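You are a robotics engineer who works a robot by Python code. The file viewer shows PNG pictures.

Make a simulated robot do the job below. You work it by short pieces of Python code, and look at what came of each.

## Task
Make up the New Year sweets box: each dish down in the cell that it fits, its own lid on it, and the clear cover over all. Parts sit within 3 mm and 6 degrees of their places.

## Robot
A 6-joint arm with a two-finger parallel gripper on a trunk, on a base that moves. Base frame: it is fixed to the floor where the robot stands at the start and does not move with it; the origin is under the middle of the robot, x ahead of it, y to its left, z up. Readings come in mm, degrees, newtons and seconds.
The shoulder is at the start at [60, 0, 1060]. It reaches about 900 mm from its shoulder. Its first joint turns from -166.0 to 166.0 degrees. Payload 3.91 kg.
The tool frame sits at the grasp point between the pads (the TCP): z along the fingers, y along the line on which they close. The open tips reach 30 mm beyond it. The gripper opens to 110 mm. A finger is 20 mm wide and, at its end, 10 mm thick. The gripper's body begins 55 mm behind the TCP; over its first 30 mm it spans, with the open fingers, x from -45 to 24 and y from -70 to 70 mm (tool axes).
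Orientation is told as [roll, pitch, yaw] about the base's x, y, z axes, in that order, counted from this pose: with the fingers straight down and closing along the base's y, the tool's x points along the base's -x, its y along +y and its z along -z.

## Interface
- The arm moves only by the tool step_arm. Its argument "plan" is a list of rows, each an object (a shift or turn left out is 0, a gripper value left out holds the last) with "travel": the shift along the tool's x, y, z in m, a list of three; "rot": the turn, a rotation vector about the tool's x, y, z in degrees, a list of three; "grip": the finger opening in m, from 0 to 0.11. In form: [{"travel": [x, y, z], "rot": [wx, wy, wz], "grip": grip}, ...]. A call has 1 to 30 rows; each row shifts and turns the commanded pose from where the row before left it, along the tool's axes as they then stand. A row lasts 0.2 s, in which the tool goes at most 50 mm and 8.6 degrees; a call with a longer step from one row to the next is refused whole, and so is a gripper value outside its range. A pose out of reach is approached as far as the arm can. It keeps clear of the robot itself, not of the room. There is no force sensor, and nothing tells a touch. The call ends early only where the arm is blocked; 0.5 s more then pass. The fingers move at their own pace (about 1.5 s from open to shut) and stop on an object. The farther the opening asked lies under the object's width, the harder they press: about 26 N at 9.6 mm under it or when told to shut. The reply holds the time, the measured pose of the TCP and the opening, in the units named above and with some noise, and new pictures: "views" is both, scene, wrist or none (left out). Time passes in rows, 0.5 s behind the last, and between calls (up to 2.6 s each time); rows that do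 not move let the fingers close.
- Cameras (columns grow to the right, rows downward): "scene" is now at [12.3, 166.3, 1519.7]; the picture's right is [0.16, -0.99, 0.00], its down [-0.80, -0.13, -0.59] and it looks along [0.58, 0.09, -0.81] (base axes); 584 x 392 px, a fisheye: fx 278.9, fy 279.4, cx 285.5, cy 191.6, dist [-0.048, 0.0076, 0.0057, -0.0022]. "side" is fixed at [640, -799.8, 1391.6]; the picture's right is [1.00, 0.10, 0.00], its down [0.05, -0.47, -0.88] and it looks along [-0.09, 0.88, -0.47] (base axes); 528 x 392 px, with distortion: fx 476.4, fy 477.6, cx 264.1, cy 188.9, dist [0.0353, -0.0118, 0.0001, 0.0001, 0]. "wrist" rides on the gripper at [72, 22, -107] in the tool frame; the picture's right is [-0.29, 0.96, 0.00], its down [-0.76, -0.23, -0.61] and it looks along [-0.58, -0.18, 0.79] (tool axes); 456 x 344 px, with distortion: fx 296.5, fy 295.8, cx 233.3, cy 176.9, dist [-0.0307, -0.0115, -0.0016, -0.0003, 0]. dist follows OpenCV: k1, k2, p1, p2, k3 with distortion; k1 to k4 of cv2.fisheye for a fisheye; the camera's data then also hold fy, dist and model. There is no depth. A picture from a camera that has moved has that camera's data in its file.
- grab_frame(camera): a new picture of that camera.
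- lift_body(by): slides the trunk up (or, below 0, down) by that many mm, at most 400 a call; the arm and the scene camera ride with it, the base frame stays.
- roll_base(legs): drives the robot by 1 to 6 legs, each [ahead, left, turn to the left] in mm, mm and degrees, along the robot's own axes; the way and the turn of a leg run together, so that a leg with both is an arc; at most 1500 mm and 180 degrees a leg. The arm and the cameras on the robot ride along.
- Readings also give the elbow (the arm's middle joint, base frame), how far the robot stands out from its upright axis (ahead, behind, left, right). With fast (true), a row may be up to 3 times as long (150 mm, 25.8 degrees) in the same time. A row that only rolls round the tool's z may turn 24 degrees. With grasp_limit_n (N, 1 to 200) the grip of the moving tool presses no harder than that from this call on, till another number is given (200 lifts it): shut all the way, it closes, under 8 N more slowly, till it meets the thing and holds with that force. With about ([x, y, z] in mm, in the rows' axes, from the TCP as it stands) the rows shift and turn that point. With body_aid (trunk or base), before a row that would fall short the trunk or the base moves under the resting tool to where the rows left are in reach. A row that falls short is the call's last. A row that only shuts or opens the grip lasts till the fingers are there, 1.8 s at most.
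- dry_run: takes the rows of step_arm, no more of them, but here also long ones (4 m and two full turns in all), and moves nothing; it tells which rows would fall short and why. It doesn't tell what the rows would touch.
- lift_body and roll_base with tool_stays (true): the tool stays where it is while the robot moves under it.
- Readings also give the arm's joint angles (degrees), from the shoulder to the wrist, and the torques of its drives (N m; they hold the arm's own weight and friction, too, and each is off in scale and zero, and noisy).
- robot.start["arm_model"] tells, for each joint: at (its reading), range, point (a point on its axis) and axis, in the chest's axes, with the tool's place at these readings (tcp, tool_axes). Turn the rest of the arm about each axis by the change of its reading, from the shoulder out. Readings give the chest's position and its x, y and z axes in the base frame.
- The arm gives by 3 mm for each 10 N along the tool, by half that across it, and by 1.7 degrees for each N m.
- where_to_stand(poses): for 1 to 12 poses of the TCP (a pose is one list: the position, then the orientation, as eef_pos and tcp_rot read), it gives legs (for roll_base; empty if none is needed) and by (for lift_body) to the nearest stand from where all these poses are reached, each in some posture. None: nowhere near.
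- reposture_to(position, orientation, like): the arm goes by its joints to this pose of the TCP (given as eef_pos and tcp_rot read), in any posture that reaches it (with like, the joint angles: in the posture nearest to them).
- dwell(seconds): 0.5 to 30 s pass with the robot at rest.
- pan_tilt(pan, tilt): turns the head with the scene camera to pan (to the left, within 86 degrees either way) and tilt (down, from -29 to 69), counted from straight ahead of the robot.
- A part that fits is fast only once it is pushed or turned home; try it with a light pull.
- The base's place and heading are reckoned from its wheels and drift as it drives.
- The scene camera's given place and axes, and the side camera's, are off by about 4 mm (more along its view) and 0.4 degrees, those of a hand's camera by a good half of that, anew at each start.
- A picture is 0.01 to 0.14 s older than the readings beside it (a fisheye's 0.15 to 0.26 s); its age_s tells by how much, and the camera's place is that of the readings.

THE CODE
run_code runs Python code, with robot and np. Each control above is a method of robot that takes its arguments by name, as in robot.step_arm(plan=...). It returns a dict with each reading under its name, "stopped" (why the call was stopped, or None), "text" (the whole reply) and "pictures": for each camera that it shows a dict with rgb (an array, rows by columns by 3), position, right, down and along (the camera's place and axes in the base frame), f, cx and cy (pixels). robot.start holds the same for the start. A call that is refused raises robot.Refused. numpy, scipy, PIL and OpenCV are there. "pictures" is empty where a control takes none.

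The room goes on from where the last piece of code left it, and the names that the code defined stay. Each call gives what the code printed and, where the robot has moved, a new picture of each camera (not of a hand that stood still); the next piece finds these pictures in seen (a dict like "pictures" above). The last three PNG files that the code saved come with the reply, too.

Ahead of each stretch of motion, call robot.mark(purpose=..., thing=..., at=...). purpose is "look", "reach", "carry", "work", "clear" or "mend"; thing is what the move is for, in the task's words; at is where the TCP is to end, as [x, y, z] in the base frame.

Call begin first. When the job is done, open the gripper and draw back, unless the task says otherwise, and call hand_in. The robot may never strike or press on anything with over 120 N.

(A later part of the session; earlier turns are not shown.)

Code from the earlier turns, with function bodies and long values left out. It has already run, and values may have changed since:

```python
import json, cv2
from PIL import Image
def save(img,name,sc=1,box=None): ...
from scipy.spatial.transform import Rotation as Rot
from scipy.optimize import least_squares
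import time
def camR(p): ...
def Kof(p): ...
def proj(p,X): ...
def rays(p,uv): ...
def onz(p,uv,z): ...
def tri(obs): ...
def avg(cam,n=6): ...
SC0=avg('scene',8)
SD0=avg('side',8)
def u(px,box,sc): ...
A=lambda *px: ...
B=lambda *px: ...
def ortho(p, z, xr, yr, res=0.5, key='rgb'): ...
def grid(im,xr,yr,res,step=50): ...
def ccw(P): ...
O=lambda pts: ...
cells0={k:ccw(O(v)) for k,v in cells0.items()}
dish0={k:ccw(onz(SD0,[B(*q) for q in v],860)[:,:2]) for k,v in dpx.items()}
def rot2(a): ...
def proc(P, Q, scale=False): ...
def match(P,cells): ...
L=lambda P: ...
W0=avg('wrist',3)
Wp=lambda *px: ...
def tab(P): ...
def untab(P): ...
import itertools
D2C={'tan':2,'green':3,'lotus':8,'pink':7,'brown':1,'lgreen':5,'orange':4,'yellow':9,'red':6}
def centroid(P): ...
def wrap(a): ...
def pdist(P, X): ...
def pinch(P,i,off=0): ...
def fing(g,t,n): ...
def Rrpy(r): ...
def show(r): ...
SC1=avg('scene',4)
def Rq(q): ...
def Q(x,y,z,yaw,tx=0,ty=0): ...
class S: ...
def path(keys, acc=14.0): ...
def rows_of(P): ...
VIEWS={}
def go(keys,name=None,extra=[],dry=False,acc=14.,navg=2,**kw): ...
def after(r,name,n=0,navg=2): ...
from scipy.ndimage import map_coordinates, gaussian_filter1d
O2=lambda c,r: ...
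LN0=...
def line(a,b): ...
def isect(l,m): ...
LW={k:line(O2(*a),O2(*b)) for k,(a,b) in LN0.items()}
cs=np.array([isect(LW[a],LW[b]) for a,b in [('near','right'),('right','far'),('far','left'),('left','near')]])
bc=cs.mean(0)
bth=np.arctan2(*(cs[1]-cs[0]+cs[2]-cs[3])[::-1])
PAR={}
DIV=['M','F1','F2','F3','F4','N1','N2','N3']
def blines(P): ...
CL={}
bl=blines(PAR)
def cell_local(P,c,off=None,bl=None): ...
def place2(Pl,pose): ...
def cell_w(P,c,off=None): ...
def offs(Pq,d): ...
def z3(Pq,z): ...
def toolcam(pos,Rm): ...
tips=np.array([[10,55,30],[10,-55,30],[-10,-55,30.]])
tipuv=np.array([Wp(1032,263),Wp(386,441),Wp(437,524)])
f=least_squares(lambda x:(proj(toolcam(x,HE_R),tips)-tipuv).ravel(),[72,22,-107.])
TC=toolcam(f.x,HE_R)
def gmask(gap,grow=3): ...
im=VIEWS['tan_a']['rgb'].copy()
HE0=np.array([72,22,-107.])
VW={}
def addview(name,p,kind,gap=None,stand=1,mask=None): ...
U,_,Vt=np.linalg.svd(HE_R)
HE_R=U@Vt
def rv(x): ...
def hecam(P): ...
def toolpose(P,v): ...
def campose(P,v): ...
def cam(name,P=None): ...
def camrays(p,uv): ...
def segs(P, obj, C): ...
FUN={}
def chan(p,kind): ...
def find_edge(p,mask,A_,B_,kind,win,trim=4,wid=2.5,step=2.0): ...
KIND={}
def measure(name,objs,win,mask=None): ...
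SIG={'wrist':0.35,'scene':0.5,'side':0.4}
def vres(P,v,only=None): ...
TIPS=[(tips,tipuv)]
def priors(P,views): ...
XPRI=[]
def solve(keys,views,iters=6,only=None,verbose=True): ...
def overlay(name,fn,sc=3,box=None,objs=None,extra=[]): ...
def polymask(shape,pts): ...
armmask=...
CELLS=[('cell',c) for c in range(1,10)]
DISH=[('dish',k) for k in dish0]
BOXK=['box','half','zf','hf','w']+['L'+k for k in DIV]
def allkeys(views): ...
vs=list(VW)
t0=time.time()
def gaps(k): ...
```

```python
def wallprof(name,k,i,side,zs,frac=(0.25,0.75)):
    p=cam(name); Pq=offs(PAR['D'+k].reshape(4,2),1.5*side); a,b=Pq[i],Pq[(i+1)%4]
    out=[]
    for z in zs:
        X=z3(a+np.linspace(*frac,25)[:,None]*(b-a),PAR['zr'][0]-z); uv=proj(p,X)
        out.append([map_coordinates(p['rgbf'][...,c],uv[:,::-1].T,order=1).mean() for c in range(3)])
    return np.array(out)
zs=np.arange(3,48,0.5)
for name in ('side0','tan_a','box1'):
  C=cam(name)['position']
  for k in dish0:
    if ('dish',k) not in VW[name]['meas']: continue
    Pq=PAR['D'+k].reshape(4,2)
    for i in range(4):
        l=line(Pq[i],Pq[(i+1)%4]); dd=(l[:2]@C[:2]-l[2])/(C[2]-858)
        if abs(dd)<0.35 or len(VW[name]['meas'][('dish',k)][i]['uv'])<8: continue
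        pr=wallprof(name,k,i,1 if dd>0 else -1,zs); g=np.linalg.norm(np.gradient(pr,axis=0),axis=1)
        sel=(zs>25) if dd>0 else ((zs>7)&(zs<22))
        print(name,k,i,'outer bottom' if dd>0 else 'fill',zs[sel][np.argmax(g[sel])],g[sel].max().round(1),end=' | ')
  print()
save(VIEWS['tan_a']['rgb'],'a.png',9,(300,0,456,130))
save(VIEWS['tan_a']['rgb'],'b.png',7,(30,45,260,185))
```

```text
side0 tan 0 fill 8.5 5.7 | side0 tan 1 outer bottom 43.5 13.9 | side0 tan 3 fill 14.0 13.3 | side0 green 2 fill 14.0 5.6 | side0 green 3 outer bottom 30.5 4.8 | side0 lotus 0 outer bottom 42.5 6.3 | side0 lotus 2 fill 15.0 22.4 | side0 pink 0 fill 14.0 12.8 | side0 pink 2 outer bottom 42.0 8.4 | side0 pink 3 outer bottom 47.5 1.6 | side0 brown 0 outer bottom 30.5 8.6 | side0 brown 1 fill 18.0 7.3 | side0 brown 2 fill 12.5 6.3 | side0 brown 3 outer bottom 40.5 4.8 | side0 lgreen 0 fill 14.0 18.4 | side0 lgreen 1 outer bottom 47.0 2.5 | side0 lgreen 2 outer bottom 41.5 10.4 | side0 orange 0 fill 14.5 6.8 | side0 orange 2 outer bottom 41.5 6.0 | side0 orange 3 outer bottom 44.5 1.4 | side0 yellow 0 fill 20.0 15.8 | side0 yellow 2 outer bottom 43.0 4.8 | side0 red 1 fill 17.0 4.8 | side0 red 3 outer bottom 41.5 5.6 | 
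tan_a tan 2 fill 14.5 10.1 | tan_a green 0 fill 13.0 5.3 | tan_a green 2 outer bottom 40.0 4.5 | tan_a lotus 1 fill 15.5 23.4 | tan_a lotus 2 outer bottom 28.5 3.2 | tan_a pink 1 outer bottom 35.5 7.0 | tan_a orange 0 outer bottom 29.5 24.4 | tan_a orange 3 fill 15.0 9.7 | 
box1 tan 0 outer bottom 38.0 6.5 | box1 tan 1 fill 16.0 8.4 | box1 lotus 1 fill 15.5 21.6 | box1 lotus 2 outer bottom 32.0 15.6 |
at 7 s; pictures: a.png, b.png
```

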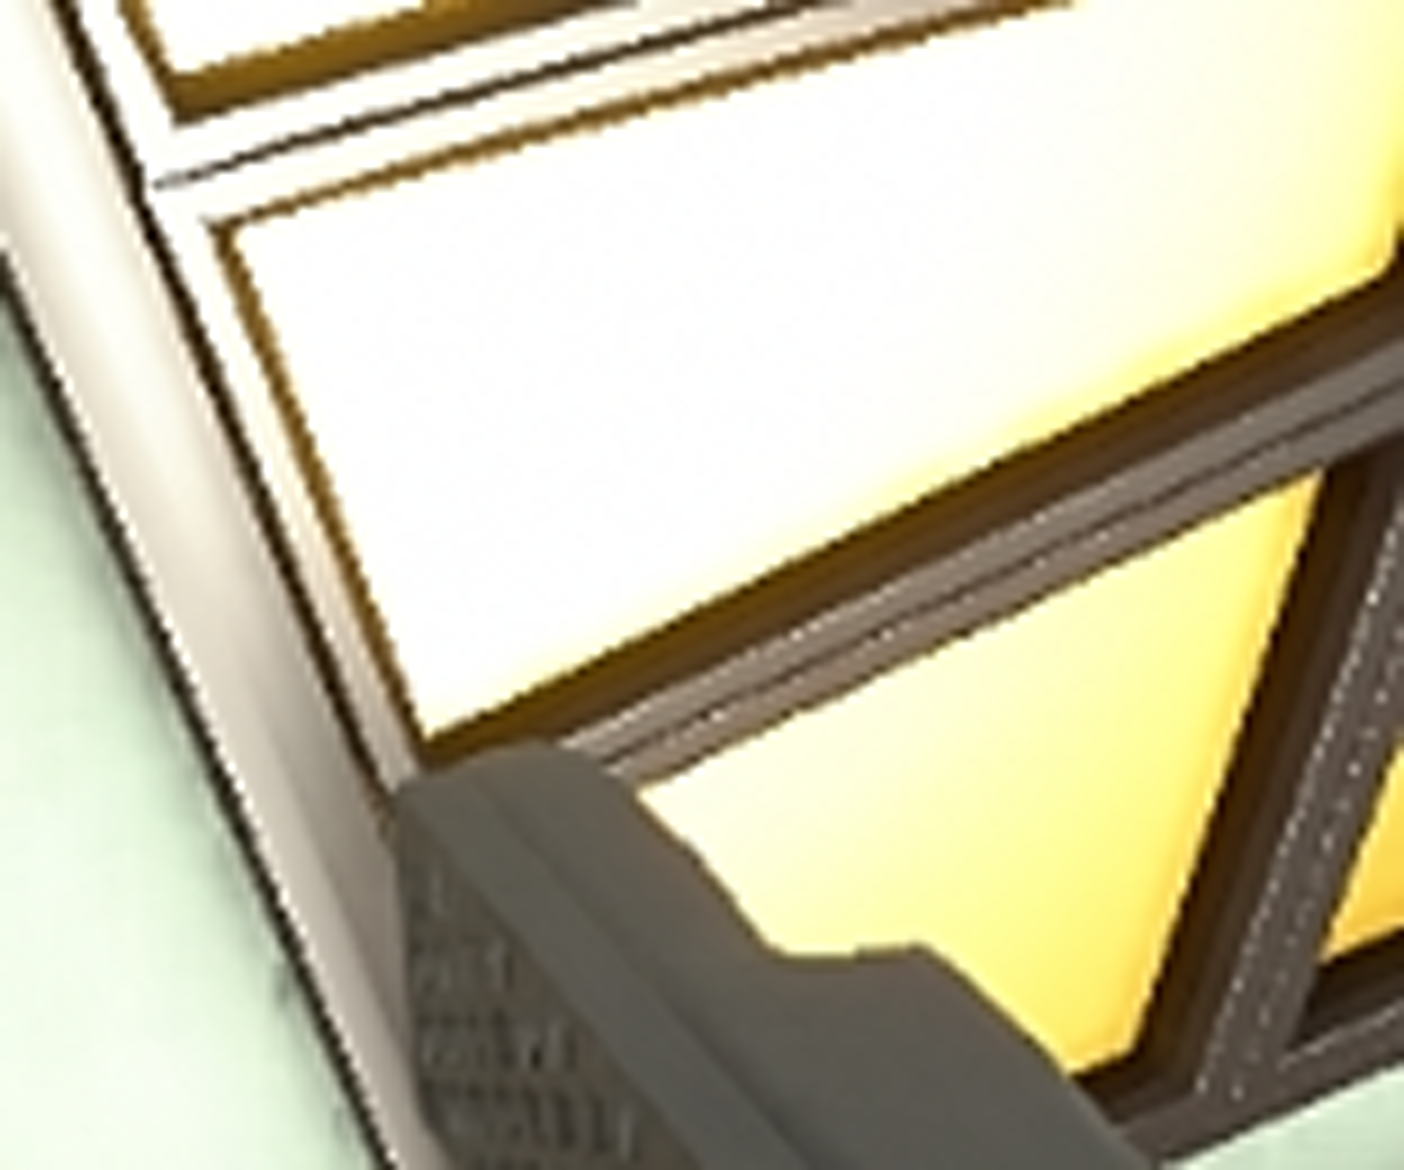

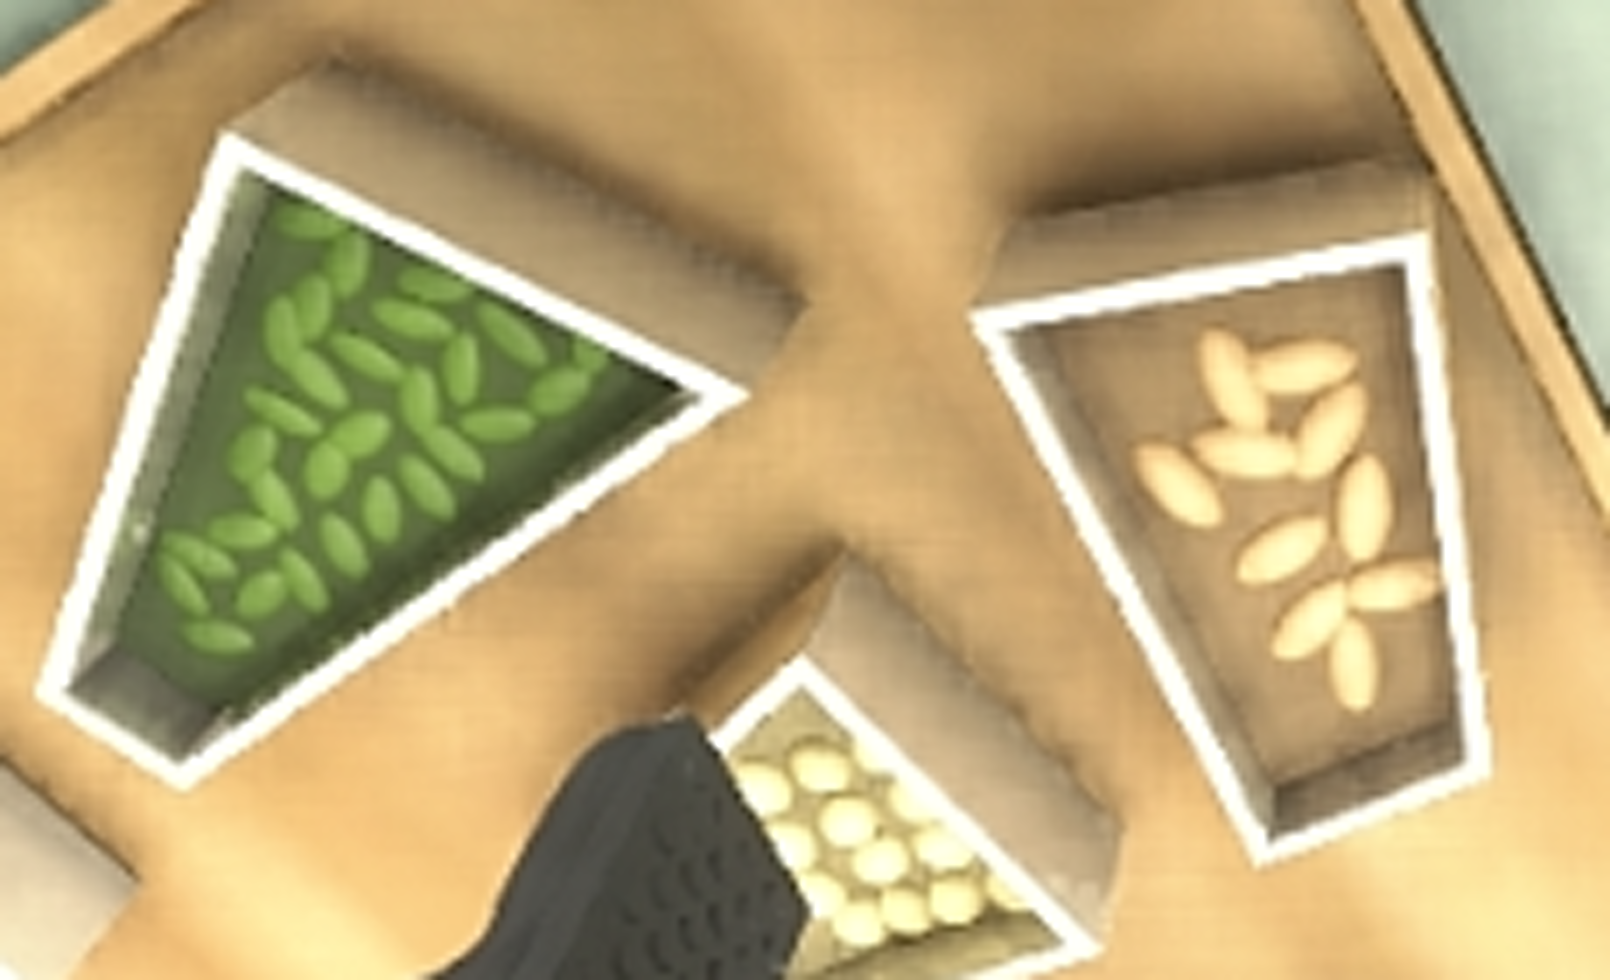

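```python
PAR['gapd']=np.array([2.45]); HD=30.
def dish_local(P,k): return cell_local(P,D2C[k],P['w'][0]+P['gapd'][0])
CC={c:centroid(cell_local(PAR,c)) for c in range(1,10)}   # fixed reference points in the box frame
for k in dish0:
    a,t,e,_=proc(dish_local(PAR,k)-CC[D2C[k]],PAR['D'+k].reshape(4,2)); PAR['P'+k]=np.r_[t,np.degrees(a)]; print(k,PAR['P'+k].round(1),round(e,2))
def dish_w(P,k): x=P['P'+k]; return place2(dish_local(P,k)-CC[D2C[k]],[x[0],x[1],np.radians(x[2])])
FUN['tray']=lambda P,k:z3(dish_w(P,k),P['zr'][0]); KIND['tray']='rim'
TRAY=lambda k:('fun','tray',k)
for v in VW.values():
    for k in dish0:
        if ('dish',k) in v['meas']: v['meas'][TRAY(k)]=v['meas'].pop(('dish',k))
def allkeys(views): return BOXK+['zr','he','gapd']+['P'+k for k in dish0]+['v'+n for n in views]+['b'+n for n in views]
for n in VW: measure(n,CELLS+[TRAY(k) for k in dish0],1.8)
solve(allkeys(vs),vs); print({k:PAR[k].round(2) for k in ['box','half','zf','hf','w','zr','he','gapd']})
PLAN={'tan':(3,1,-10),'green':(1,-1,106),'lotus':(3,1,113),'brown':(2,1,52),'pink':(3,1,-109),'orange':(0,1,14),'lgreen':(0,1,-7),'yellow':(0,1,20),'red':(3,-1,2)}
DEPTH=10.
def grasp_q(k):
    i,side,y0=PLAN[k]; g,t,n,*_=pinch(dish_w(PAR,k),i); yaw=np.degrees(np.arctan2(*(side*n)[::-1]))-90
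    return Q(g[0],g[1],PAR['zr'][0]+30-DEPTH,y0+wrap(yaw-y0))
g=grasp_q('tan'); print(g)
robot.mark(purpose='reach',thing='tan dish',at=[float(x) for x in g[:3]])
S.grip=20.
go([dict(q=g+[0,0,55,0,0,0],r=40,v=30),dict(q=g+[0,0,26,0,0,0],v=20)],'tan_b',navg=3)
addview('tan_b',VIEWS['tan_b'],'wrist'); measure('tan_b',[TRAY(k) for k in dish0]+CELLS,4); overlay('tan_b','a.png',3)
```

```text
tan [528.9 -30.8   8.5] 0.15
green [ 485.9 -142.1  133.1] 0.13
lotus [ 560.7 -116.4  124.3] 0.16
pink [656.3 -74.8 -88.5] 0.19
brown [766.7 -32.4 142.9] 0.48
lgreen [ 815.6 -128.2  -81.5] 0.44
orange [ 505.3 -270.2  -74.1] 0.17
yellow [ 700.2 -242.9  -69.6] 0.19
red [ 834.4 -231.5 -177.6] 0.26
  box1 980 med 0.07 out 0 [ 0.09  0.21 -1.13  0.04  0.05  0.01] [0.06]
  tan_a 535 med 0.06 out 0 [-0.28 -0.14  1.09  0.04 -0.01 -0.06] [0.08]
  side0 869 med 0.08 out 6 [ 2.79 -3.15 -0.32 -0.03 -0.13  0.24] [0.02]
  sc1 547 med 0.12 out 2 [ 5.2  -2.77  1.92  0.09 -0.05  0.24] [-0.05]
  sc0 522 med 0.14 out 0 [ 6.09  0.78  1.16 -0.08 -0.08  0.24] [-0.08]
{'box': array([4.8932e+02, 2.1831e+02, 2.5000e-01]), 'half': array([ 94.86, 139.96]), 'zf': array([828.89]), 'hf': array([7.17]), 'w': array([5.98]), 'zr': array([858.29]), 'he': array([-0.25, -1.3 ,  4.4 , -0.11,  0.08, -0.07]), 'gapd': array([2.45])}
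[532.41156907  -9.44810144 878.29271106  -9.71978483   0.
   0.        ]
tan_b rows 6 t 8.6 cmd [532.4  -9.4 904.3  -9.7   0.    0. ] meas [534.1, -10.1, 904.2] [-0.2, 0.0, -9.7] gap 20.1 q [-30.0, 39.4, 0.0, 93.3, -0.3, 47.3, 39.9] chest [97.9, -229.4, 1059.2]
   cam in cmd tool frame [  72.3   20.8 -105.8] [-0.5835 -0.1767  0.7927] [-0.2866  0.958   0.0025]
at 9 s; pictures: scene, wrist, side, a.png
```

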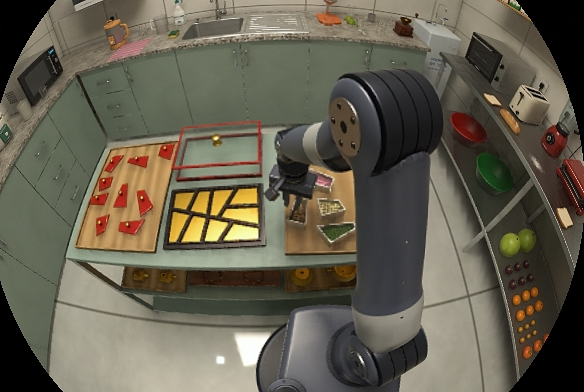

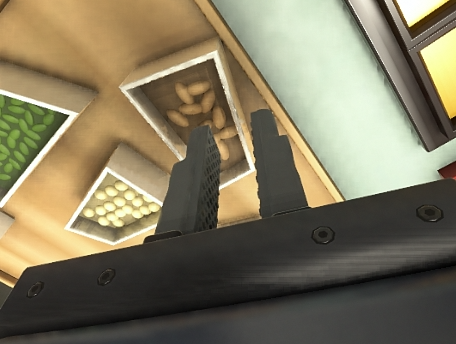

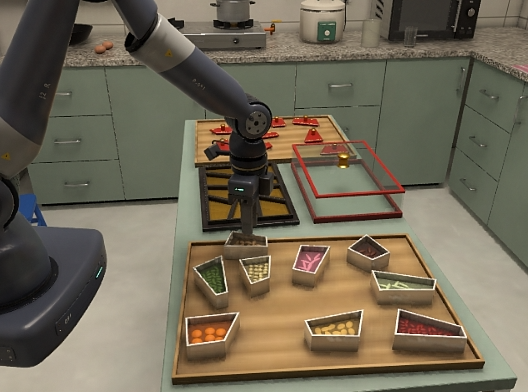

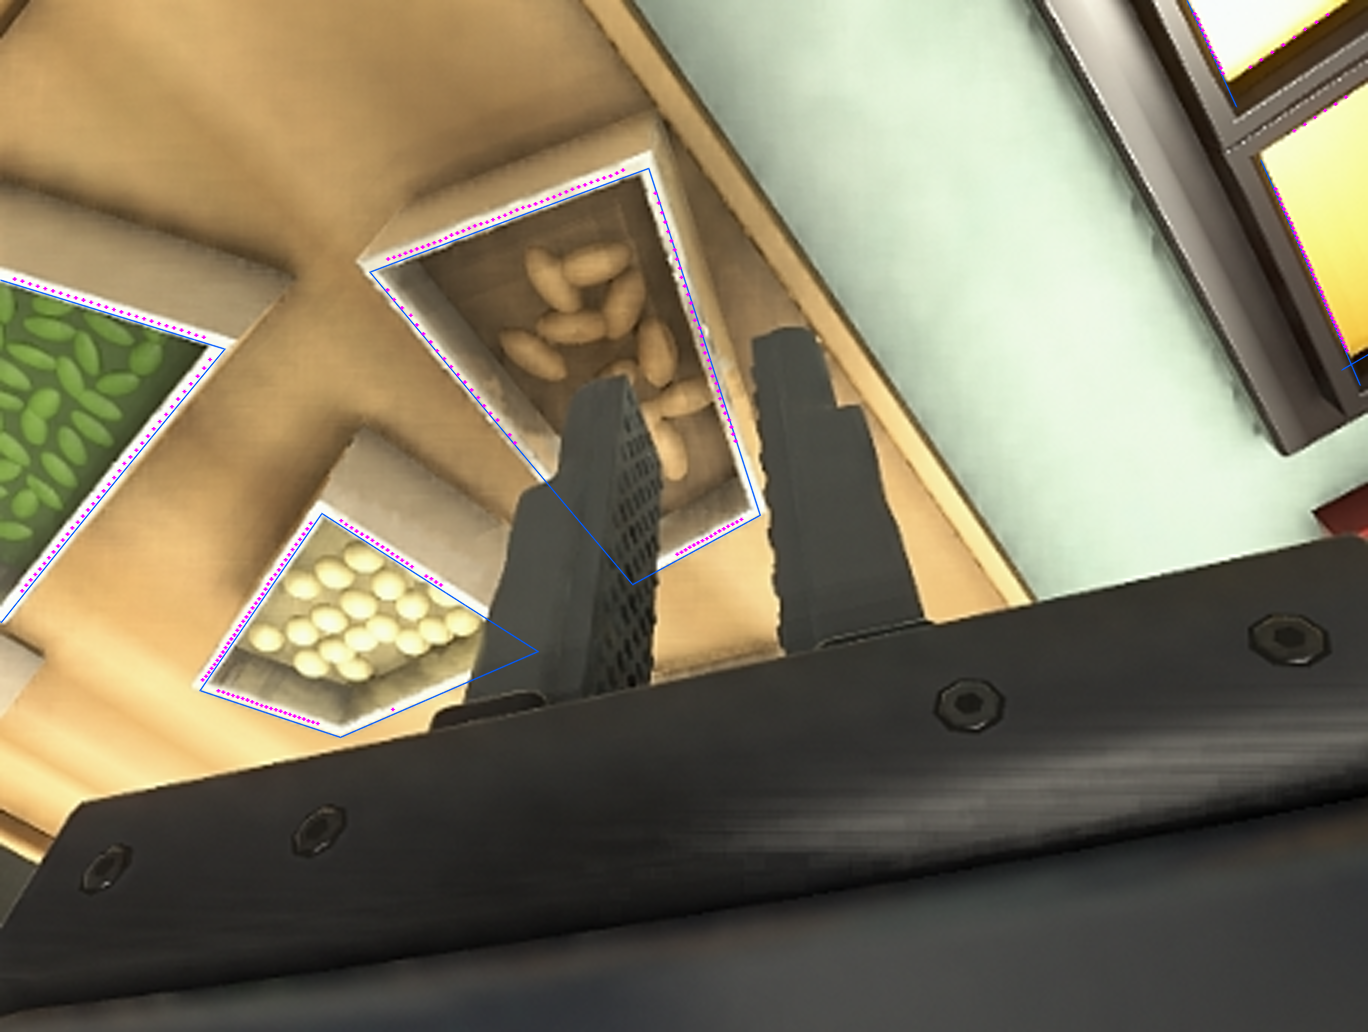

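```python
vs=list(VW)
def cmp(names):
    for n in names:
        v=VW[n]; t,Rt=toolpose(PAR,v); p=v['p']; r=p['r']; Rc=Rq(p['cmd'])
        print(n,'true-cmd',(t-p['cmd'][:3]).round(1),Rot.from_matrix(Rt@Rc.T).as_rotvec(degrees=True).round(2),'true-meas',(t-r['eef_pos']).round(1),Rot.from_matrix(Rt@Rrpy(r['tcp_rot']).T).as_rotvec(degrees=True).round(2),'true-cam',PAR['v'+n].round(2))
solve(allkeys(vs),vs,iters=3,verbose=False); measure('tan_b',[TRAY(k) for k in dish0]+CELLS,1.8); solve(allkeys(vs),vs)
print({k:PAR[k].round(2) for k in ['box','half','zf','hf','w','zr','he','gapd']}); cmp(['box1','tan_a','tan_b'])
tc=toolcam(*hecam(PAR))
def fingdraw(name,gap,fn,box,sc):
    im=cv2.resize(VIEWS[name]['rgb'][box[1]:box[3],box[0]:box[2]],None,fx=sc,fy=sc,interpolation=cv2.INTER_CUBIC); im=(255*(im/255.)**0.6).astype(np.uint8)
    for s_ in(1,-1):
        for X in ([[10,s_*gap/2,-40],[10,s_*gap/2,30],[-10,s_*gap/2,30],[-10,s_*gap/2,-40]],[[10,s_*gap/2,30],[10,s_*(gap/2+10),30],[10,s_*(gap/2+10),0]]):
            cv2.polylines(im,[(((proj(tc,X)-box[:2]+.5)*sc-.5)*16).round().astype(np.int32)],False,(255,0,0),1,cv2.LINE_AA,4)
    Image.fromarray(im).save(fn)
fingdraw('tan_b',20.1,'a.png',(150,95,310,240),8); fingdraw('tan_a',110.1,'b.png',(40,70,456,265),3.5)
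print(grasp_q('tan'))
```

```text
box1 980 med 0.07 out 0 [-0.1   0.25 -1.41  0.08  0.09  0.02] [0.02]
  tan_a 535 med 0.07 out 0 [-0.56 -0.3   0.84  0.09  0.03 -0.04] [0.02]
  side0 869 med 0.08 out 6 [ 2.36 -3.78 -0.78 -0.02 -0.12  0.23] [-0.]
  sc1 547 med 0.12 out 2 [ 4.87 -2.69  2.04  0.09 -0.03  0.21] [-0.07]
  sc0 522 med 0.14 out 0 [ 5.84  1.1   1.23 -0.09 -0.06  0.21] [-0.1]
  tan_b 318 med 0.08 out 0 [ 0.49  0.12  0.54 -0.13 -0.04 -0.06] [0.1]
{'box': array([4.8909e+02, 2.1833e+02, 2.5000e-01]), 'half': array([ 94.88, 140.01]), 'zf': array([828.45]), 'hf': array([7.26]), 'w': array([6.02]), 'zr': array([857.84]), 'he': array([-0.26, -1.06,  4.43, -0.05,  0.08, -0.02]), 'gapd': array([2.42])}
box1 true-cmd [ 0.3 -2.3 -0. ] [-0.17 -0.17  0.02] true-meas [-1.  -1.1 -0.8] [-0.04  0.16  0.12] true-cam [-0.1   0.25 -1.41  0.08  0.09  0.02]
tan_a true-cmd [0.5 0.4 1.3] [-0.04  0.33  0.34] true-meas [-1.4 -0.2 -1. ] [0.06 0.03 0.14] true-cam [-0.56 -0.3   0.84  0.09  0.03 -0.04]
tan_b true-cmd [ 0.2 -1.  -0.5] [-0.38 -0.02  0.28] true-meas [-1.5 -0.4 -0.4] [-0.18 -0.05  0.26] true-cam [ 0.49  0.12  0.54 -0.13 -0.04 -0.06]
[532.17899552  -9.64455255 877.83662717  -9.83515401   0.
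   0.        ]
at 9 s; pictures: a.png, b.png
```

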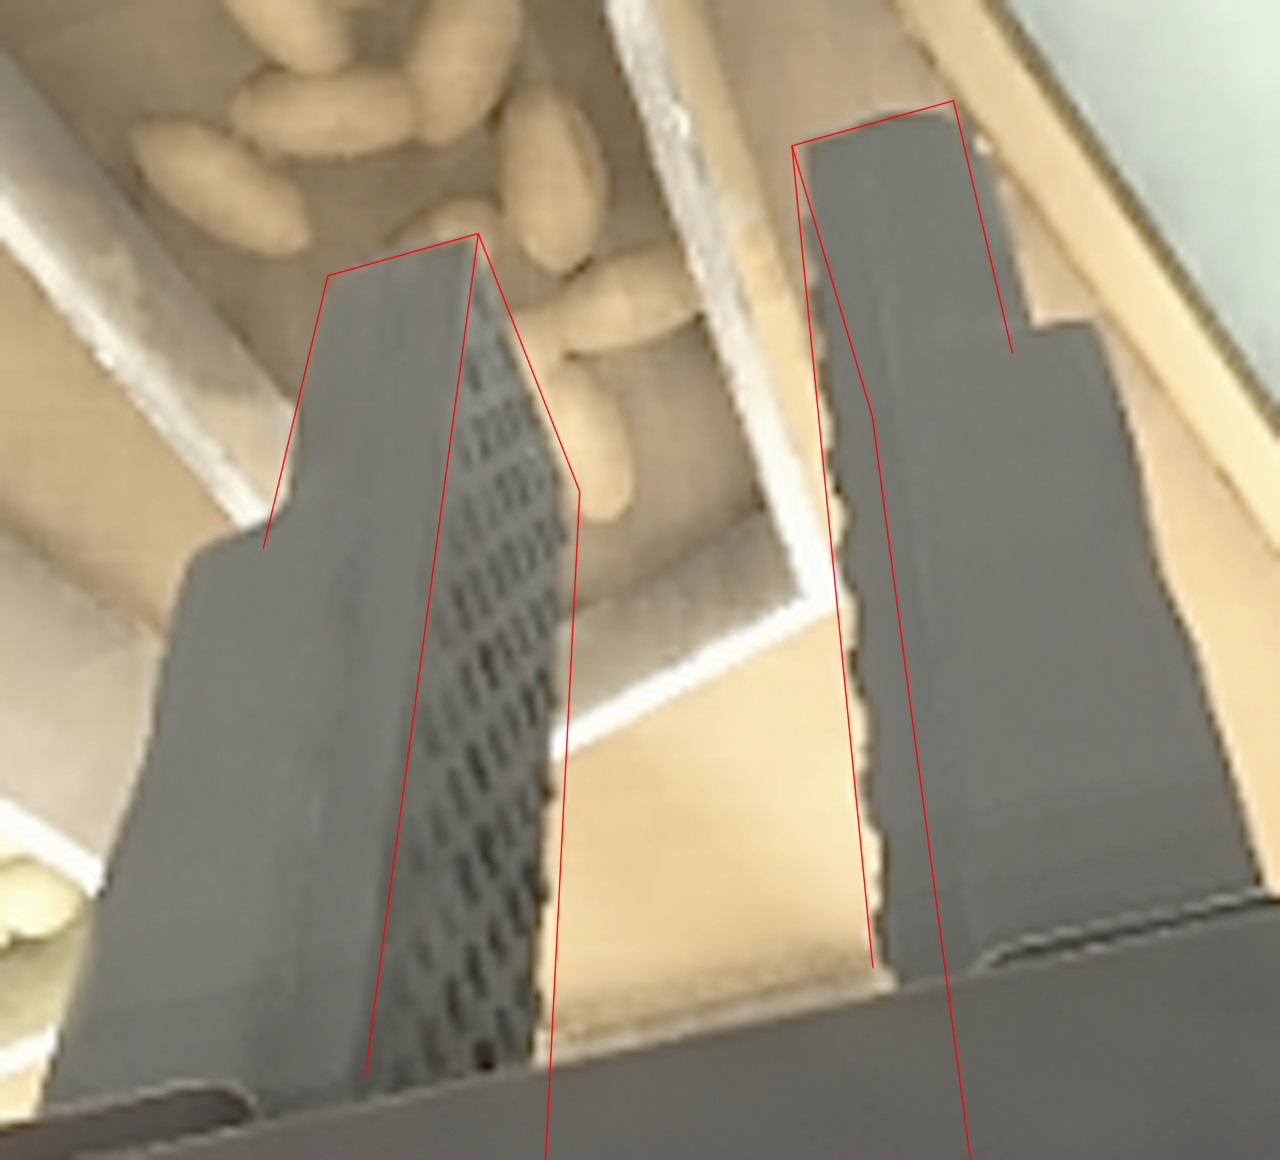

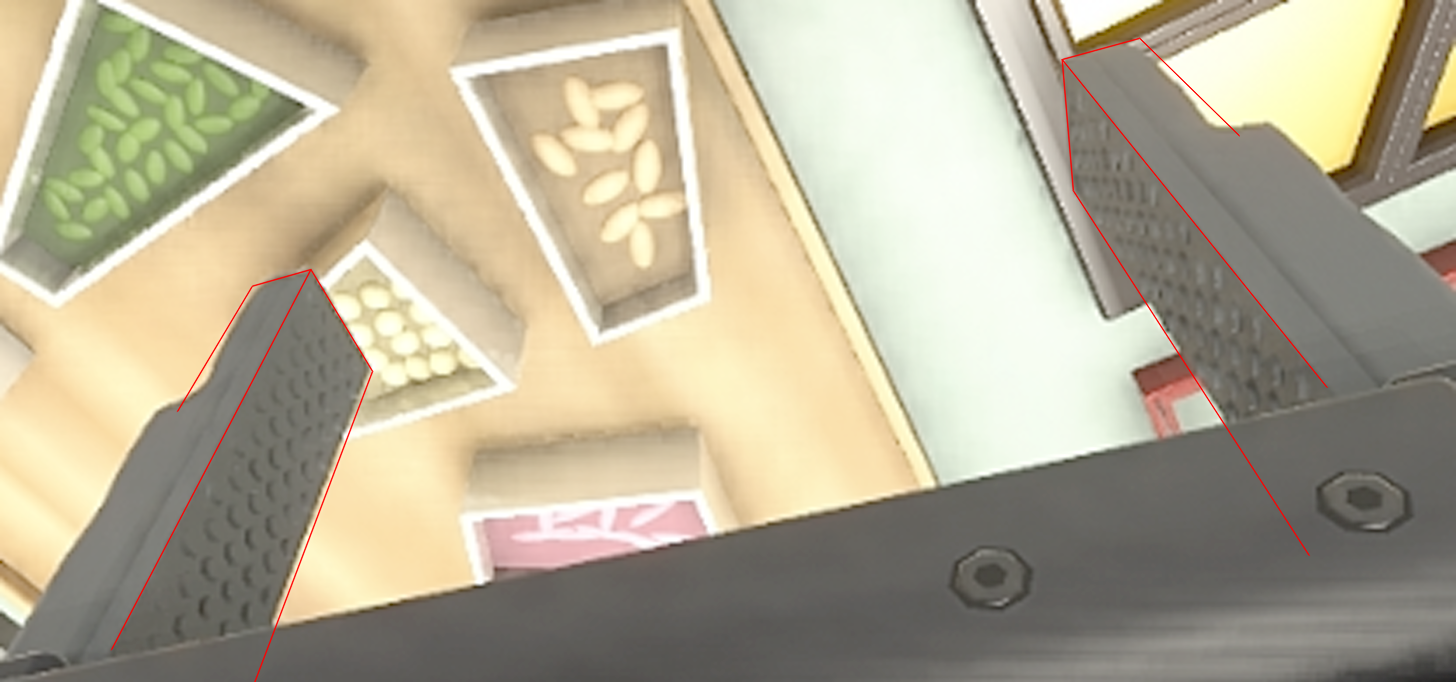

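```python
def qof(t,Rt,yref):
    # inverse of Rq
    def res(x): return Rot.from_matrix(Rq(np.r_[0,0,0,x]).T@Rt).as_rotvec(degrees=True)
    return np.r_[t,least_squares(res,[yref,0,0]).x]
def trueq(name):
    v=VW[name]; return qof(*toolpose(PAR,v),v['p']['cmd'][3])
def err(name): return trueq(name)-VW[name]['p']['cmd']
def gripto(mm,name=None):
    r=robot.step_arm(plan=[{'grip':mm/1000}]); S.grip=mm; return after(r,name)
print(err('tan_b'))
g=grasp_q('tan')-err('tan_b')
go([dict(q=g,v=12)],'tan_c',extra=[{'grip':0.0}])
addview('tan_c',VIEWS['tan_c'],'wrist'); measure('tan_c',[TRAY(k) for k in dish0]+CELLS,3); overlay('tan_c','a.png',3)
```

```text
[ 0.17835039 -1.0328837  -0.54139512  0.27734364  0.3688747  -0.08164921]
tan_c rows 4 t 10.3 cmd [ 5.320e+02 -8.600e+00  8.784e+02 -1.010e+01 -4.000e-01  1.000e-01] meas [533.3, -8.9, 880.9] [0.2, 0.0, -10.0] gap 2.4 q [-29.9, 42.4, 0.0, 93.8, 0.3, 43.7, 39.9] chest [97.9, -229.5, 1059.3]
   cam in cmd tool frame [  71.3   22.1 -109. ] [-0.5832 -0.1767  0.7928] [-0.2875  0.9578  0.002 ]
at 10 s; pictures: scene, wrist, side, a.png
```

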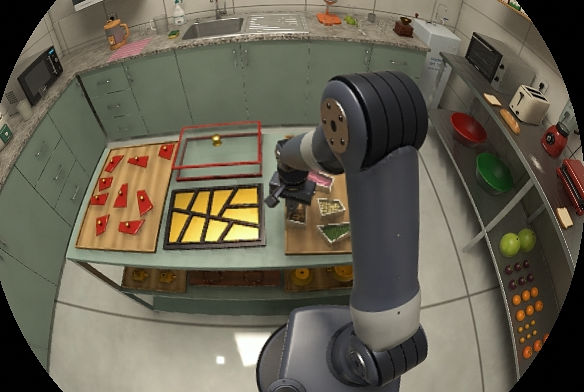

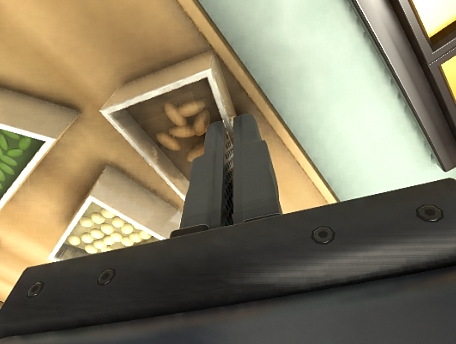

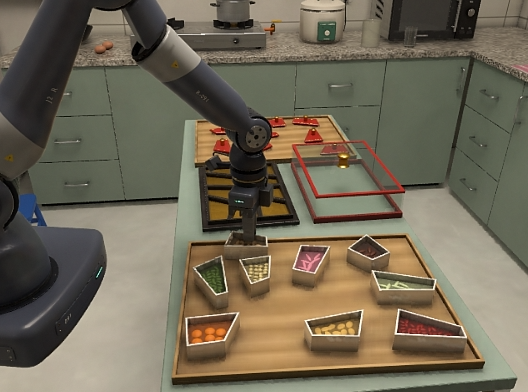

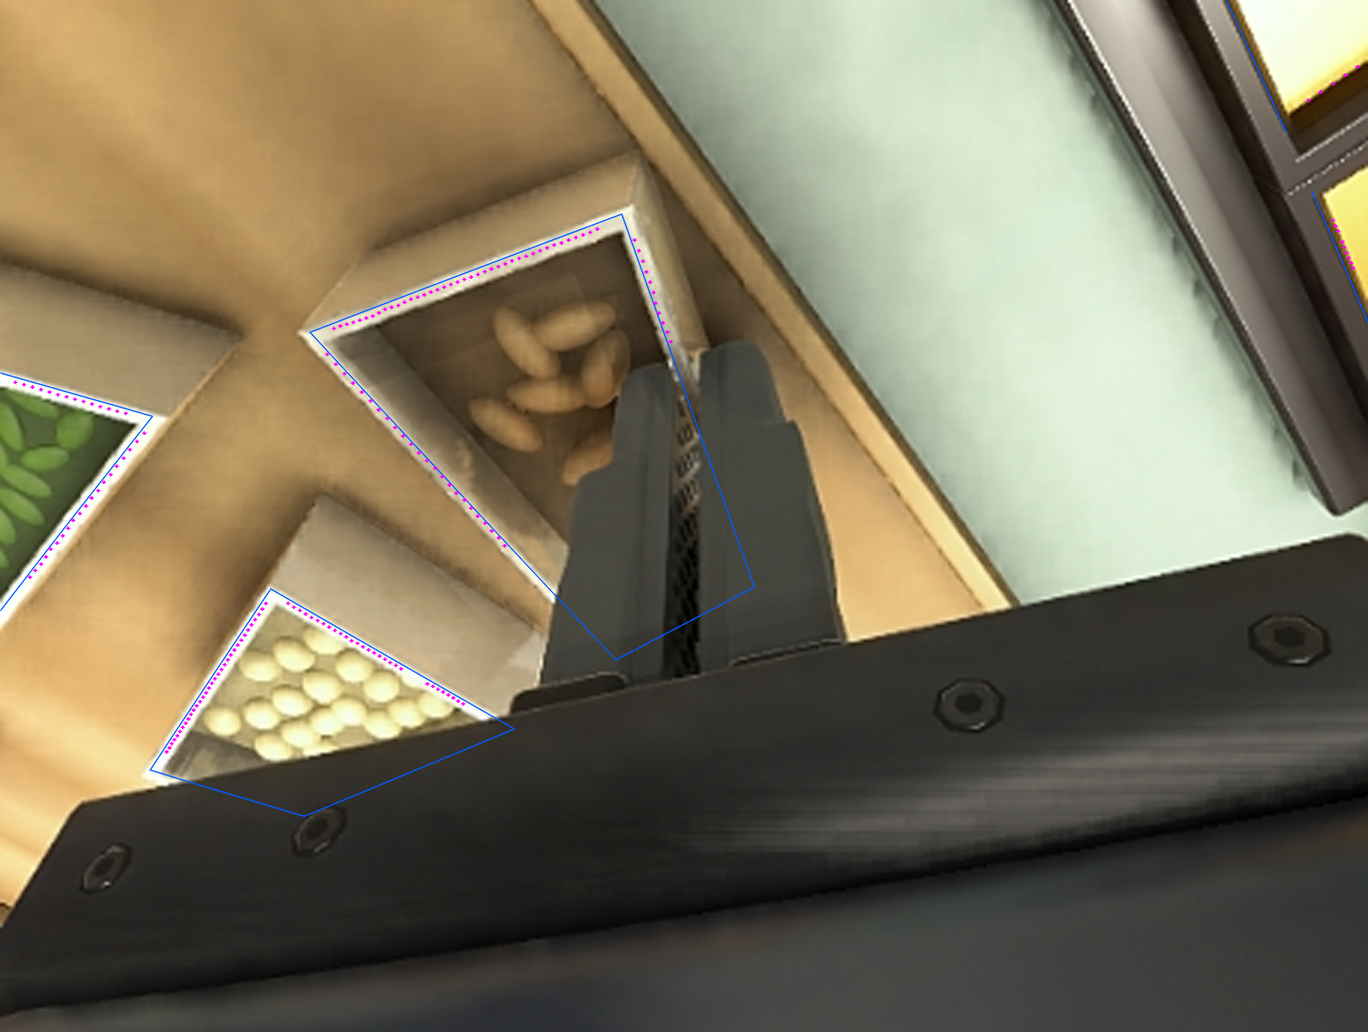

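```python
np.set_printoptions(suppress=True,linewidth=170)
ONTRAY=list(dish0); INBOX=[]
HOLD={}
def held_T(P,k,name):
    t,Rt=toolpose(P,VW[name]); th,Rh=HOLD[k]; d=P['H'+name]; Rd=rv(d[3:]); pv=np.array([0,0,25.])
    return t+Rt@(Rd@(th-pv)+pv+d[:3]),Rt@Rd@Rh
def held_X(P,k,name):
    t,Rm=held_T(P,k,name); return z3(dish_local(P,k)-CC[D2C[k]],0)@Rm.T+t
FUN['held']=held_X; KIND['held']='rim'
def Rz(a): return Rot.from_euler('z',a,degrees=True).as_matrix()
def hullmask(name,X,grow=3):
    p=cam(name); m=np.zeros(p['rgb'].shape[:2],np.uint8); X=np.array(X)
    cs=((X-p['position'])@p['along'])/np.linalg.norm(X-p['position'],axis=1)
    if cs.max()<0.6: return m>0
    if cs.min()<0.62:
        X=np.concatenate([np.linspace(a,b,8) for a,b in itertools.combinations(X,2)]); cs=((X-p['position'])@p['along'])/np.linalg.norm(X-p['position'],axis=1); X=X[cs>0.6]
    cv2.fillConvexPoly(m,cv2.convexHull(proj(p,X).round().astype(np.int32)),1)
    return cv2.dilate(m,np.ones((2*grow+1,)*2,np.uint8))>0
def prism(X,h,o=1.6):
    Y=np.c_[offs(X[:,:2],o),X[:,2]]; return np.r_[Y,Y-[0,0,h]]
def grasp_fit(k,name):
    # tool pose from the things that stand still, then the dish's pose as pinched
    old=PAR['P'+k].copy(); st=[TRAY(j) for j in ONTRAY if j!=k]
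    for win in (4,1.8):
        measure(name,st+[TRAY(k)],win)
        if not INBOX: measure(name,CELLS,win)
        solve(['v'+name],[name],verbose=False)
    PAR['G'+k]=old.copy(); obj=('fun','gr',k); VW[name]['meas'][obj]=VW[name]['meas'].pop(TRAY(k))
    solve(['v'+name,'G'+k],[name]); x=PAR['G'+k]; print('dish moved by',(x-old).round(2),'true-cmd',err(name).round(2))
    t,Rt=toolpose(PAR,VW[name]); HOLD[k]=(Rt.T@(np.r_[x[:2],PAR['zr']]-t),Rt.T@Rz(x[2]))
    print('rim in tool\n',(z3(dish_local(PAR,k)-CC[D2C[k]],0)@HOLD[k][1].T+HOLD[k][0]).round(1))
def gr_X(P,k): x=P['G'+k]; return z3(place2(dish_local(P,k)-CC[D2C[k]],[x[0],x[1],np.radians(x[2])]),P['zr'][0])
FUN['gr']=gr_X; KIND['gr']='rim'
grasp_fit('tan','tan_c'); ONTRAY.remove('tan')
def cell_pose(c): return np.r_[place2(CC[c],PAR['box']),np.degrees(PAR['box'][2])]
def tool_for(th,Rh,pos,yaw,yref):
    Rt=Rz(yaw)@Rh.T; return qof(np.array(pos)-Rt@th,Rt,yref)
def place_q(k,yref,hold=None):
    cp=cell_pose(D2C[k]); th,Rh=hold or HOLD[k]
    return tool_for(th,Rh,[cp[0],cp[1],PAR['zf'][0]+HD],cp[2],yref)
pq=place_q('tan',-4); print(pq)
robot.mark(purpose='carry',thing='tan dish',at=[float(x) for x in pq[:3]])
q0=S.q.copy(); mid=q0+(pq-q0)*0.3; mid[2]=q0[2]+48
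go([dict(q=q0+[0,0,45,0,0,0],r=25,v=25),dict(q=mid,v=30)],'tan_d')
save(VIEWS['tan_d']['rgb'],'a.png',3)
```

```text
tan_c 195 med 0.07 out 0 [-0.38 -0.74 -1.57 -0.01 -0.03 -0.01] [0.]
dish moved by [ 0.1  -0.05  0.09] true-cmd [ 0.42 -0.87  0.5   0.27  0.21 -0.03]
rim in tool
 [[ 36.6  -0.4  21.1]
 [ 33.8 -51.7  20.9]
 [-45.8 -31.5  20.9]
 [-35.3  -0.2  21. ]]
[525.17554363 291.24671209 879.48695978  -4.1495203   -0.1578533    0.04871394]
tan_d rows 7 t 12.1 cmd [530.   81.3 926.4  -8.3  -0.3   0.1] meas [533.3, 82.0, 928.3] [0.3, 0.2, -8.4] gap 2.3 q [-39.3, 42.6, 0.0, 81.9, 0.4, 55.4, 47.6] chest [97.9, -229.1, 1059.2]
   cam in cmd tool frame [  71.4   22.1 -107.1] [-0.5798 -0.177   0.7952] [-0.2904  0.9569  0.0012]
at 12 s; pictures: scene, wrist, side, a.png
```

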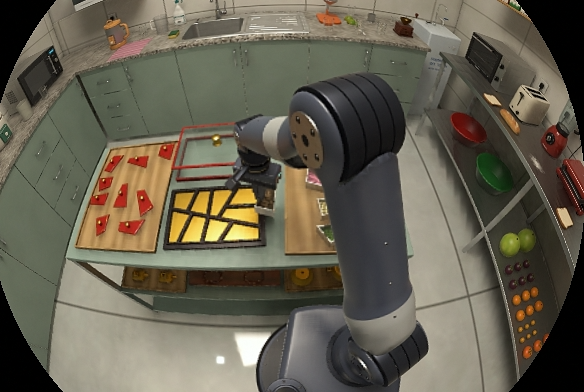

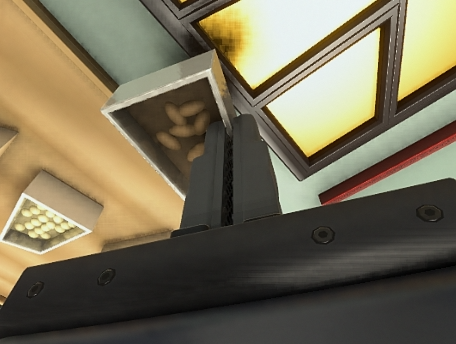

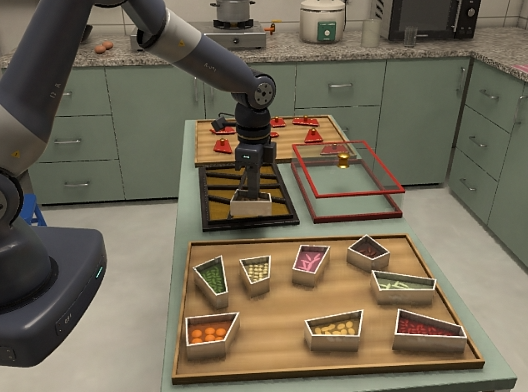

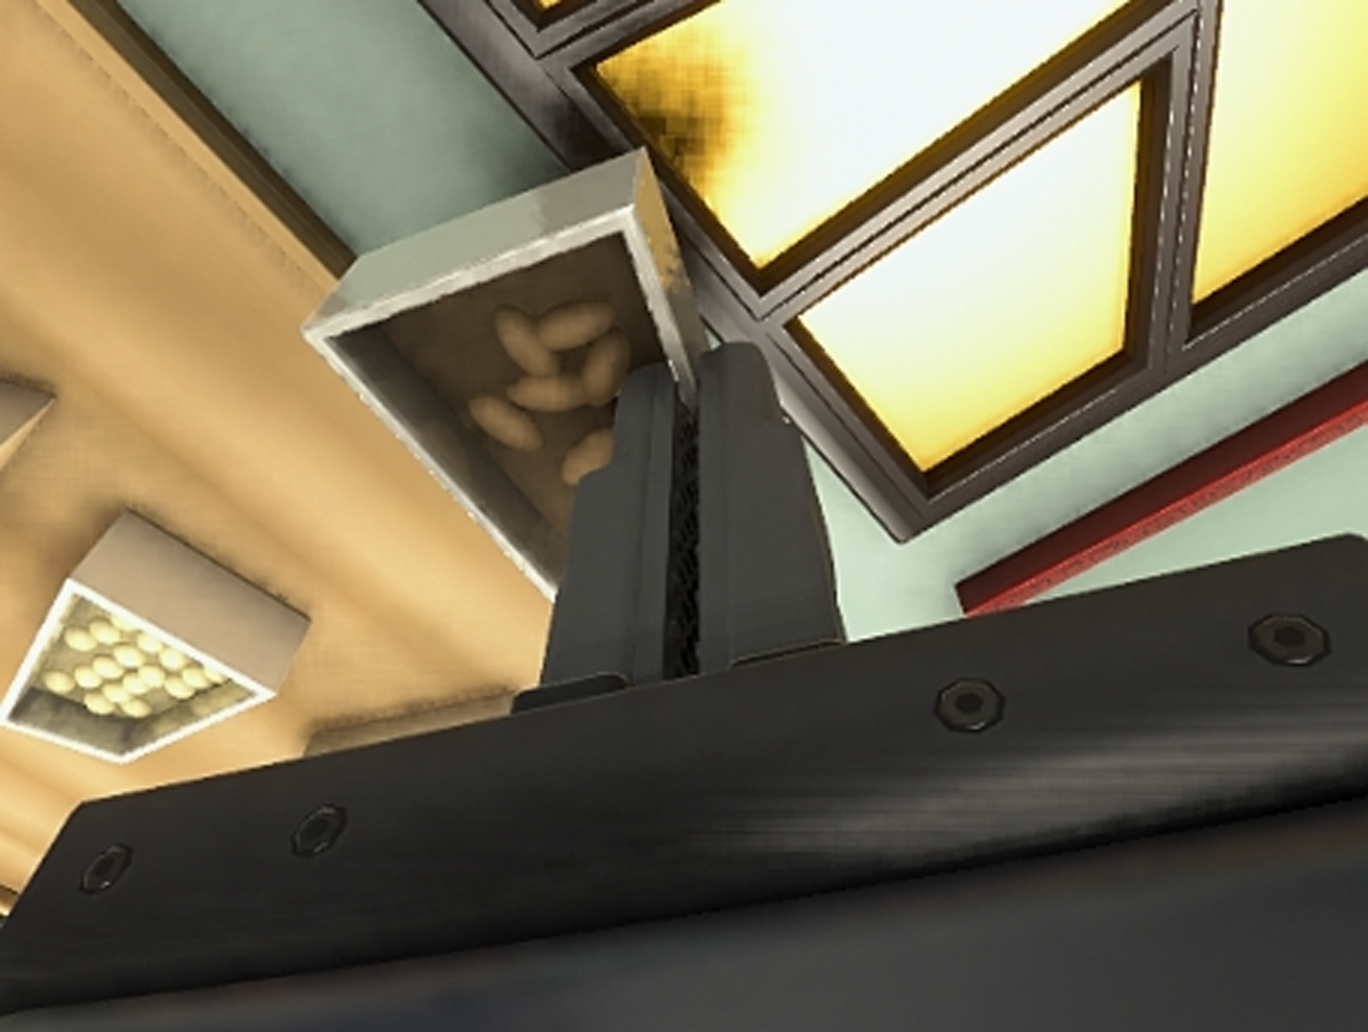

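```python
def hpri(P):
    o=[P[k]/[1,.25,1,1.5,1.5,.4] for k in sorted(HK)]
    return np.concatenate(o) if o else np.zeros(0)
HK=set(); XPRI[:]=[hpri]
def box_X(P,k): x=P['B'+k]; return z3(place2(place2(dish_local(P,k)-CC[D2C[k]],[x[0]+CC[D2C[k]][0],x[1]+CC[D2C[k]][1],np.radians(x[2])]),P['box']),P['zf'][0]+P['hd'][0])
FUN['inbox']=box_X; KIND['inbox']='rim'; PAR['hd']=np.array([30.])
INB=lambda k:('fun','inbox',k)
def measure_scene(name,win,hm=None,extra=[]):
    m=np.zeros((344,456),bool) if hm is None else hm.copy()
    C=cam(name)['position']
    pm={k:hullmask(name,prism(box_X(PAR,k),HD)) for k in INBOX}
    m2=m.copy()
    for x in pm.values(): m2|=x
    measure(name,[('cell',c) for c in range(1,10) if c not in [D2C[k] for k in INBOX]],win,m2)
    measure(name,[TRAY(j) for j in ONTRAY]+[INB(k) for k in INBOX]+extra,win,m)
def held_fit(k,name,fn='a.png'):
    if name not in VW: addview(name,VIEWS[name],'wrist')
    PAR['H'+name]=np.zeros(6); HK.clear(); HK.add('H'+name); obj=('fun','held',k,name)
    for win in (4,2.5,1.6):
        hm=hullmask(name,prism(held_X(PAR,k,name),HD),5); measure_scene(name,win,hm); measure(name,[obj],win)
        solve(['v'+name,'H'+name,'b'+name],[name],verbose=win<2)
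    t,Rm=held_T(PAR,k,name); print('held delta',PAR['H'+name].round(2),'sd',S.sd['H'+name].round(2),'tool sd',S.sd['v'+name].round(2),'true-cmd',err(name).round(2))
    tt,Rt=toolpose(PAR,VW[name]); h=(Rt.T@(t-tt),Rt.T@Rm)
    cp=cell_pose(D2C[k]); bot=t-Rm[:,2]*HD
    print('bottom centre off',(bot-np.r_[cp[:2],PAR['zf']]).round(2),'rot off',Rot.from_matrix(Rm@Rz(cp[2]).T).as_rotvec(degrees=True).round(2))
    if fn: overlay(name,fn,3)
    return h
h=held_fit('tan','tan_d',None)
pq=place_q('tan',-4,h); e=np.r_[0.3,-1,0,0.2,0,0]
hv=pq-e+[0,0,17,0,0,0]
go([dict(q=hv+[0,0,26,0,0,0],r=35),dict(q=hv,v=16)],'tan_e')
h=held_fit('tan','tan_e')
```

```text
tan_d 451 med 0.07 out 0 [-0.03 -0.37  0.48  0.1  -0.06  0.04] [0.11]
held delta [ 0.03  0.07  0.1   0.24 -0.27  0.12] sd [0.2  0.18 0.6  0.55 0.67 0.2 ] tool sd [0.16 0.13 0.13 0.05 0.1  0.03] true-cmd [ 0.29 -0.33  0.39  0.15 -0.01  0.16]
bottom centre off [   3.45 -209.94   47.21] rot off [-0.09 -0.08 -4.14]
tan_e rows 9 t 14.4 cmd [525.  292.1 896.6  -4.2  -0.4   0.3] meas [526.0, 292.4, 898.4] [0.3, 0.2, -4.4] gap 2.3 q [-54.3, 66.9, 0.0, 39.9, 0.4, 73.0, 58.7] chest [97.9, -228.5, 1059.2]
   cam in cmd tool frame [  71.1   21.6 -106.5] [-0.5819 -0.1786  0.7934] [-0.2901  0.957   0.0028]
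  tan_e 623 med 0.12 out 9 [-0.75 -0.15  1.19  0.09 -0.05 -0.03] [0.15]
held delta [ 0.2   0.03 -0.16 -0.13 -0.14  0.33] sd [0.19 0.18 0.6  0.55 0.63 0.2 ] tool sd [0.1  0.09 0.09 0.05 0.08 0.02] true-cmd [ 0.   -0.86  0.67  0.09  0.14  0.01]
bottom centre off [-0.65  0.17 17.85] rot off [ 0.24  0.12 -0.32]
at 14 s; pictures: scene, wrist, side, a.png
```

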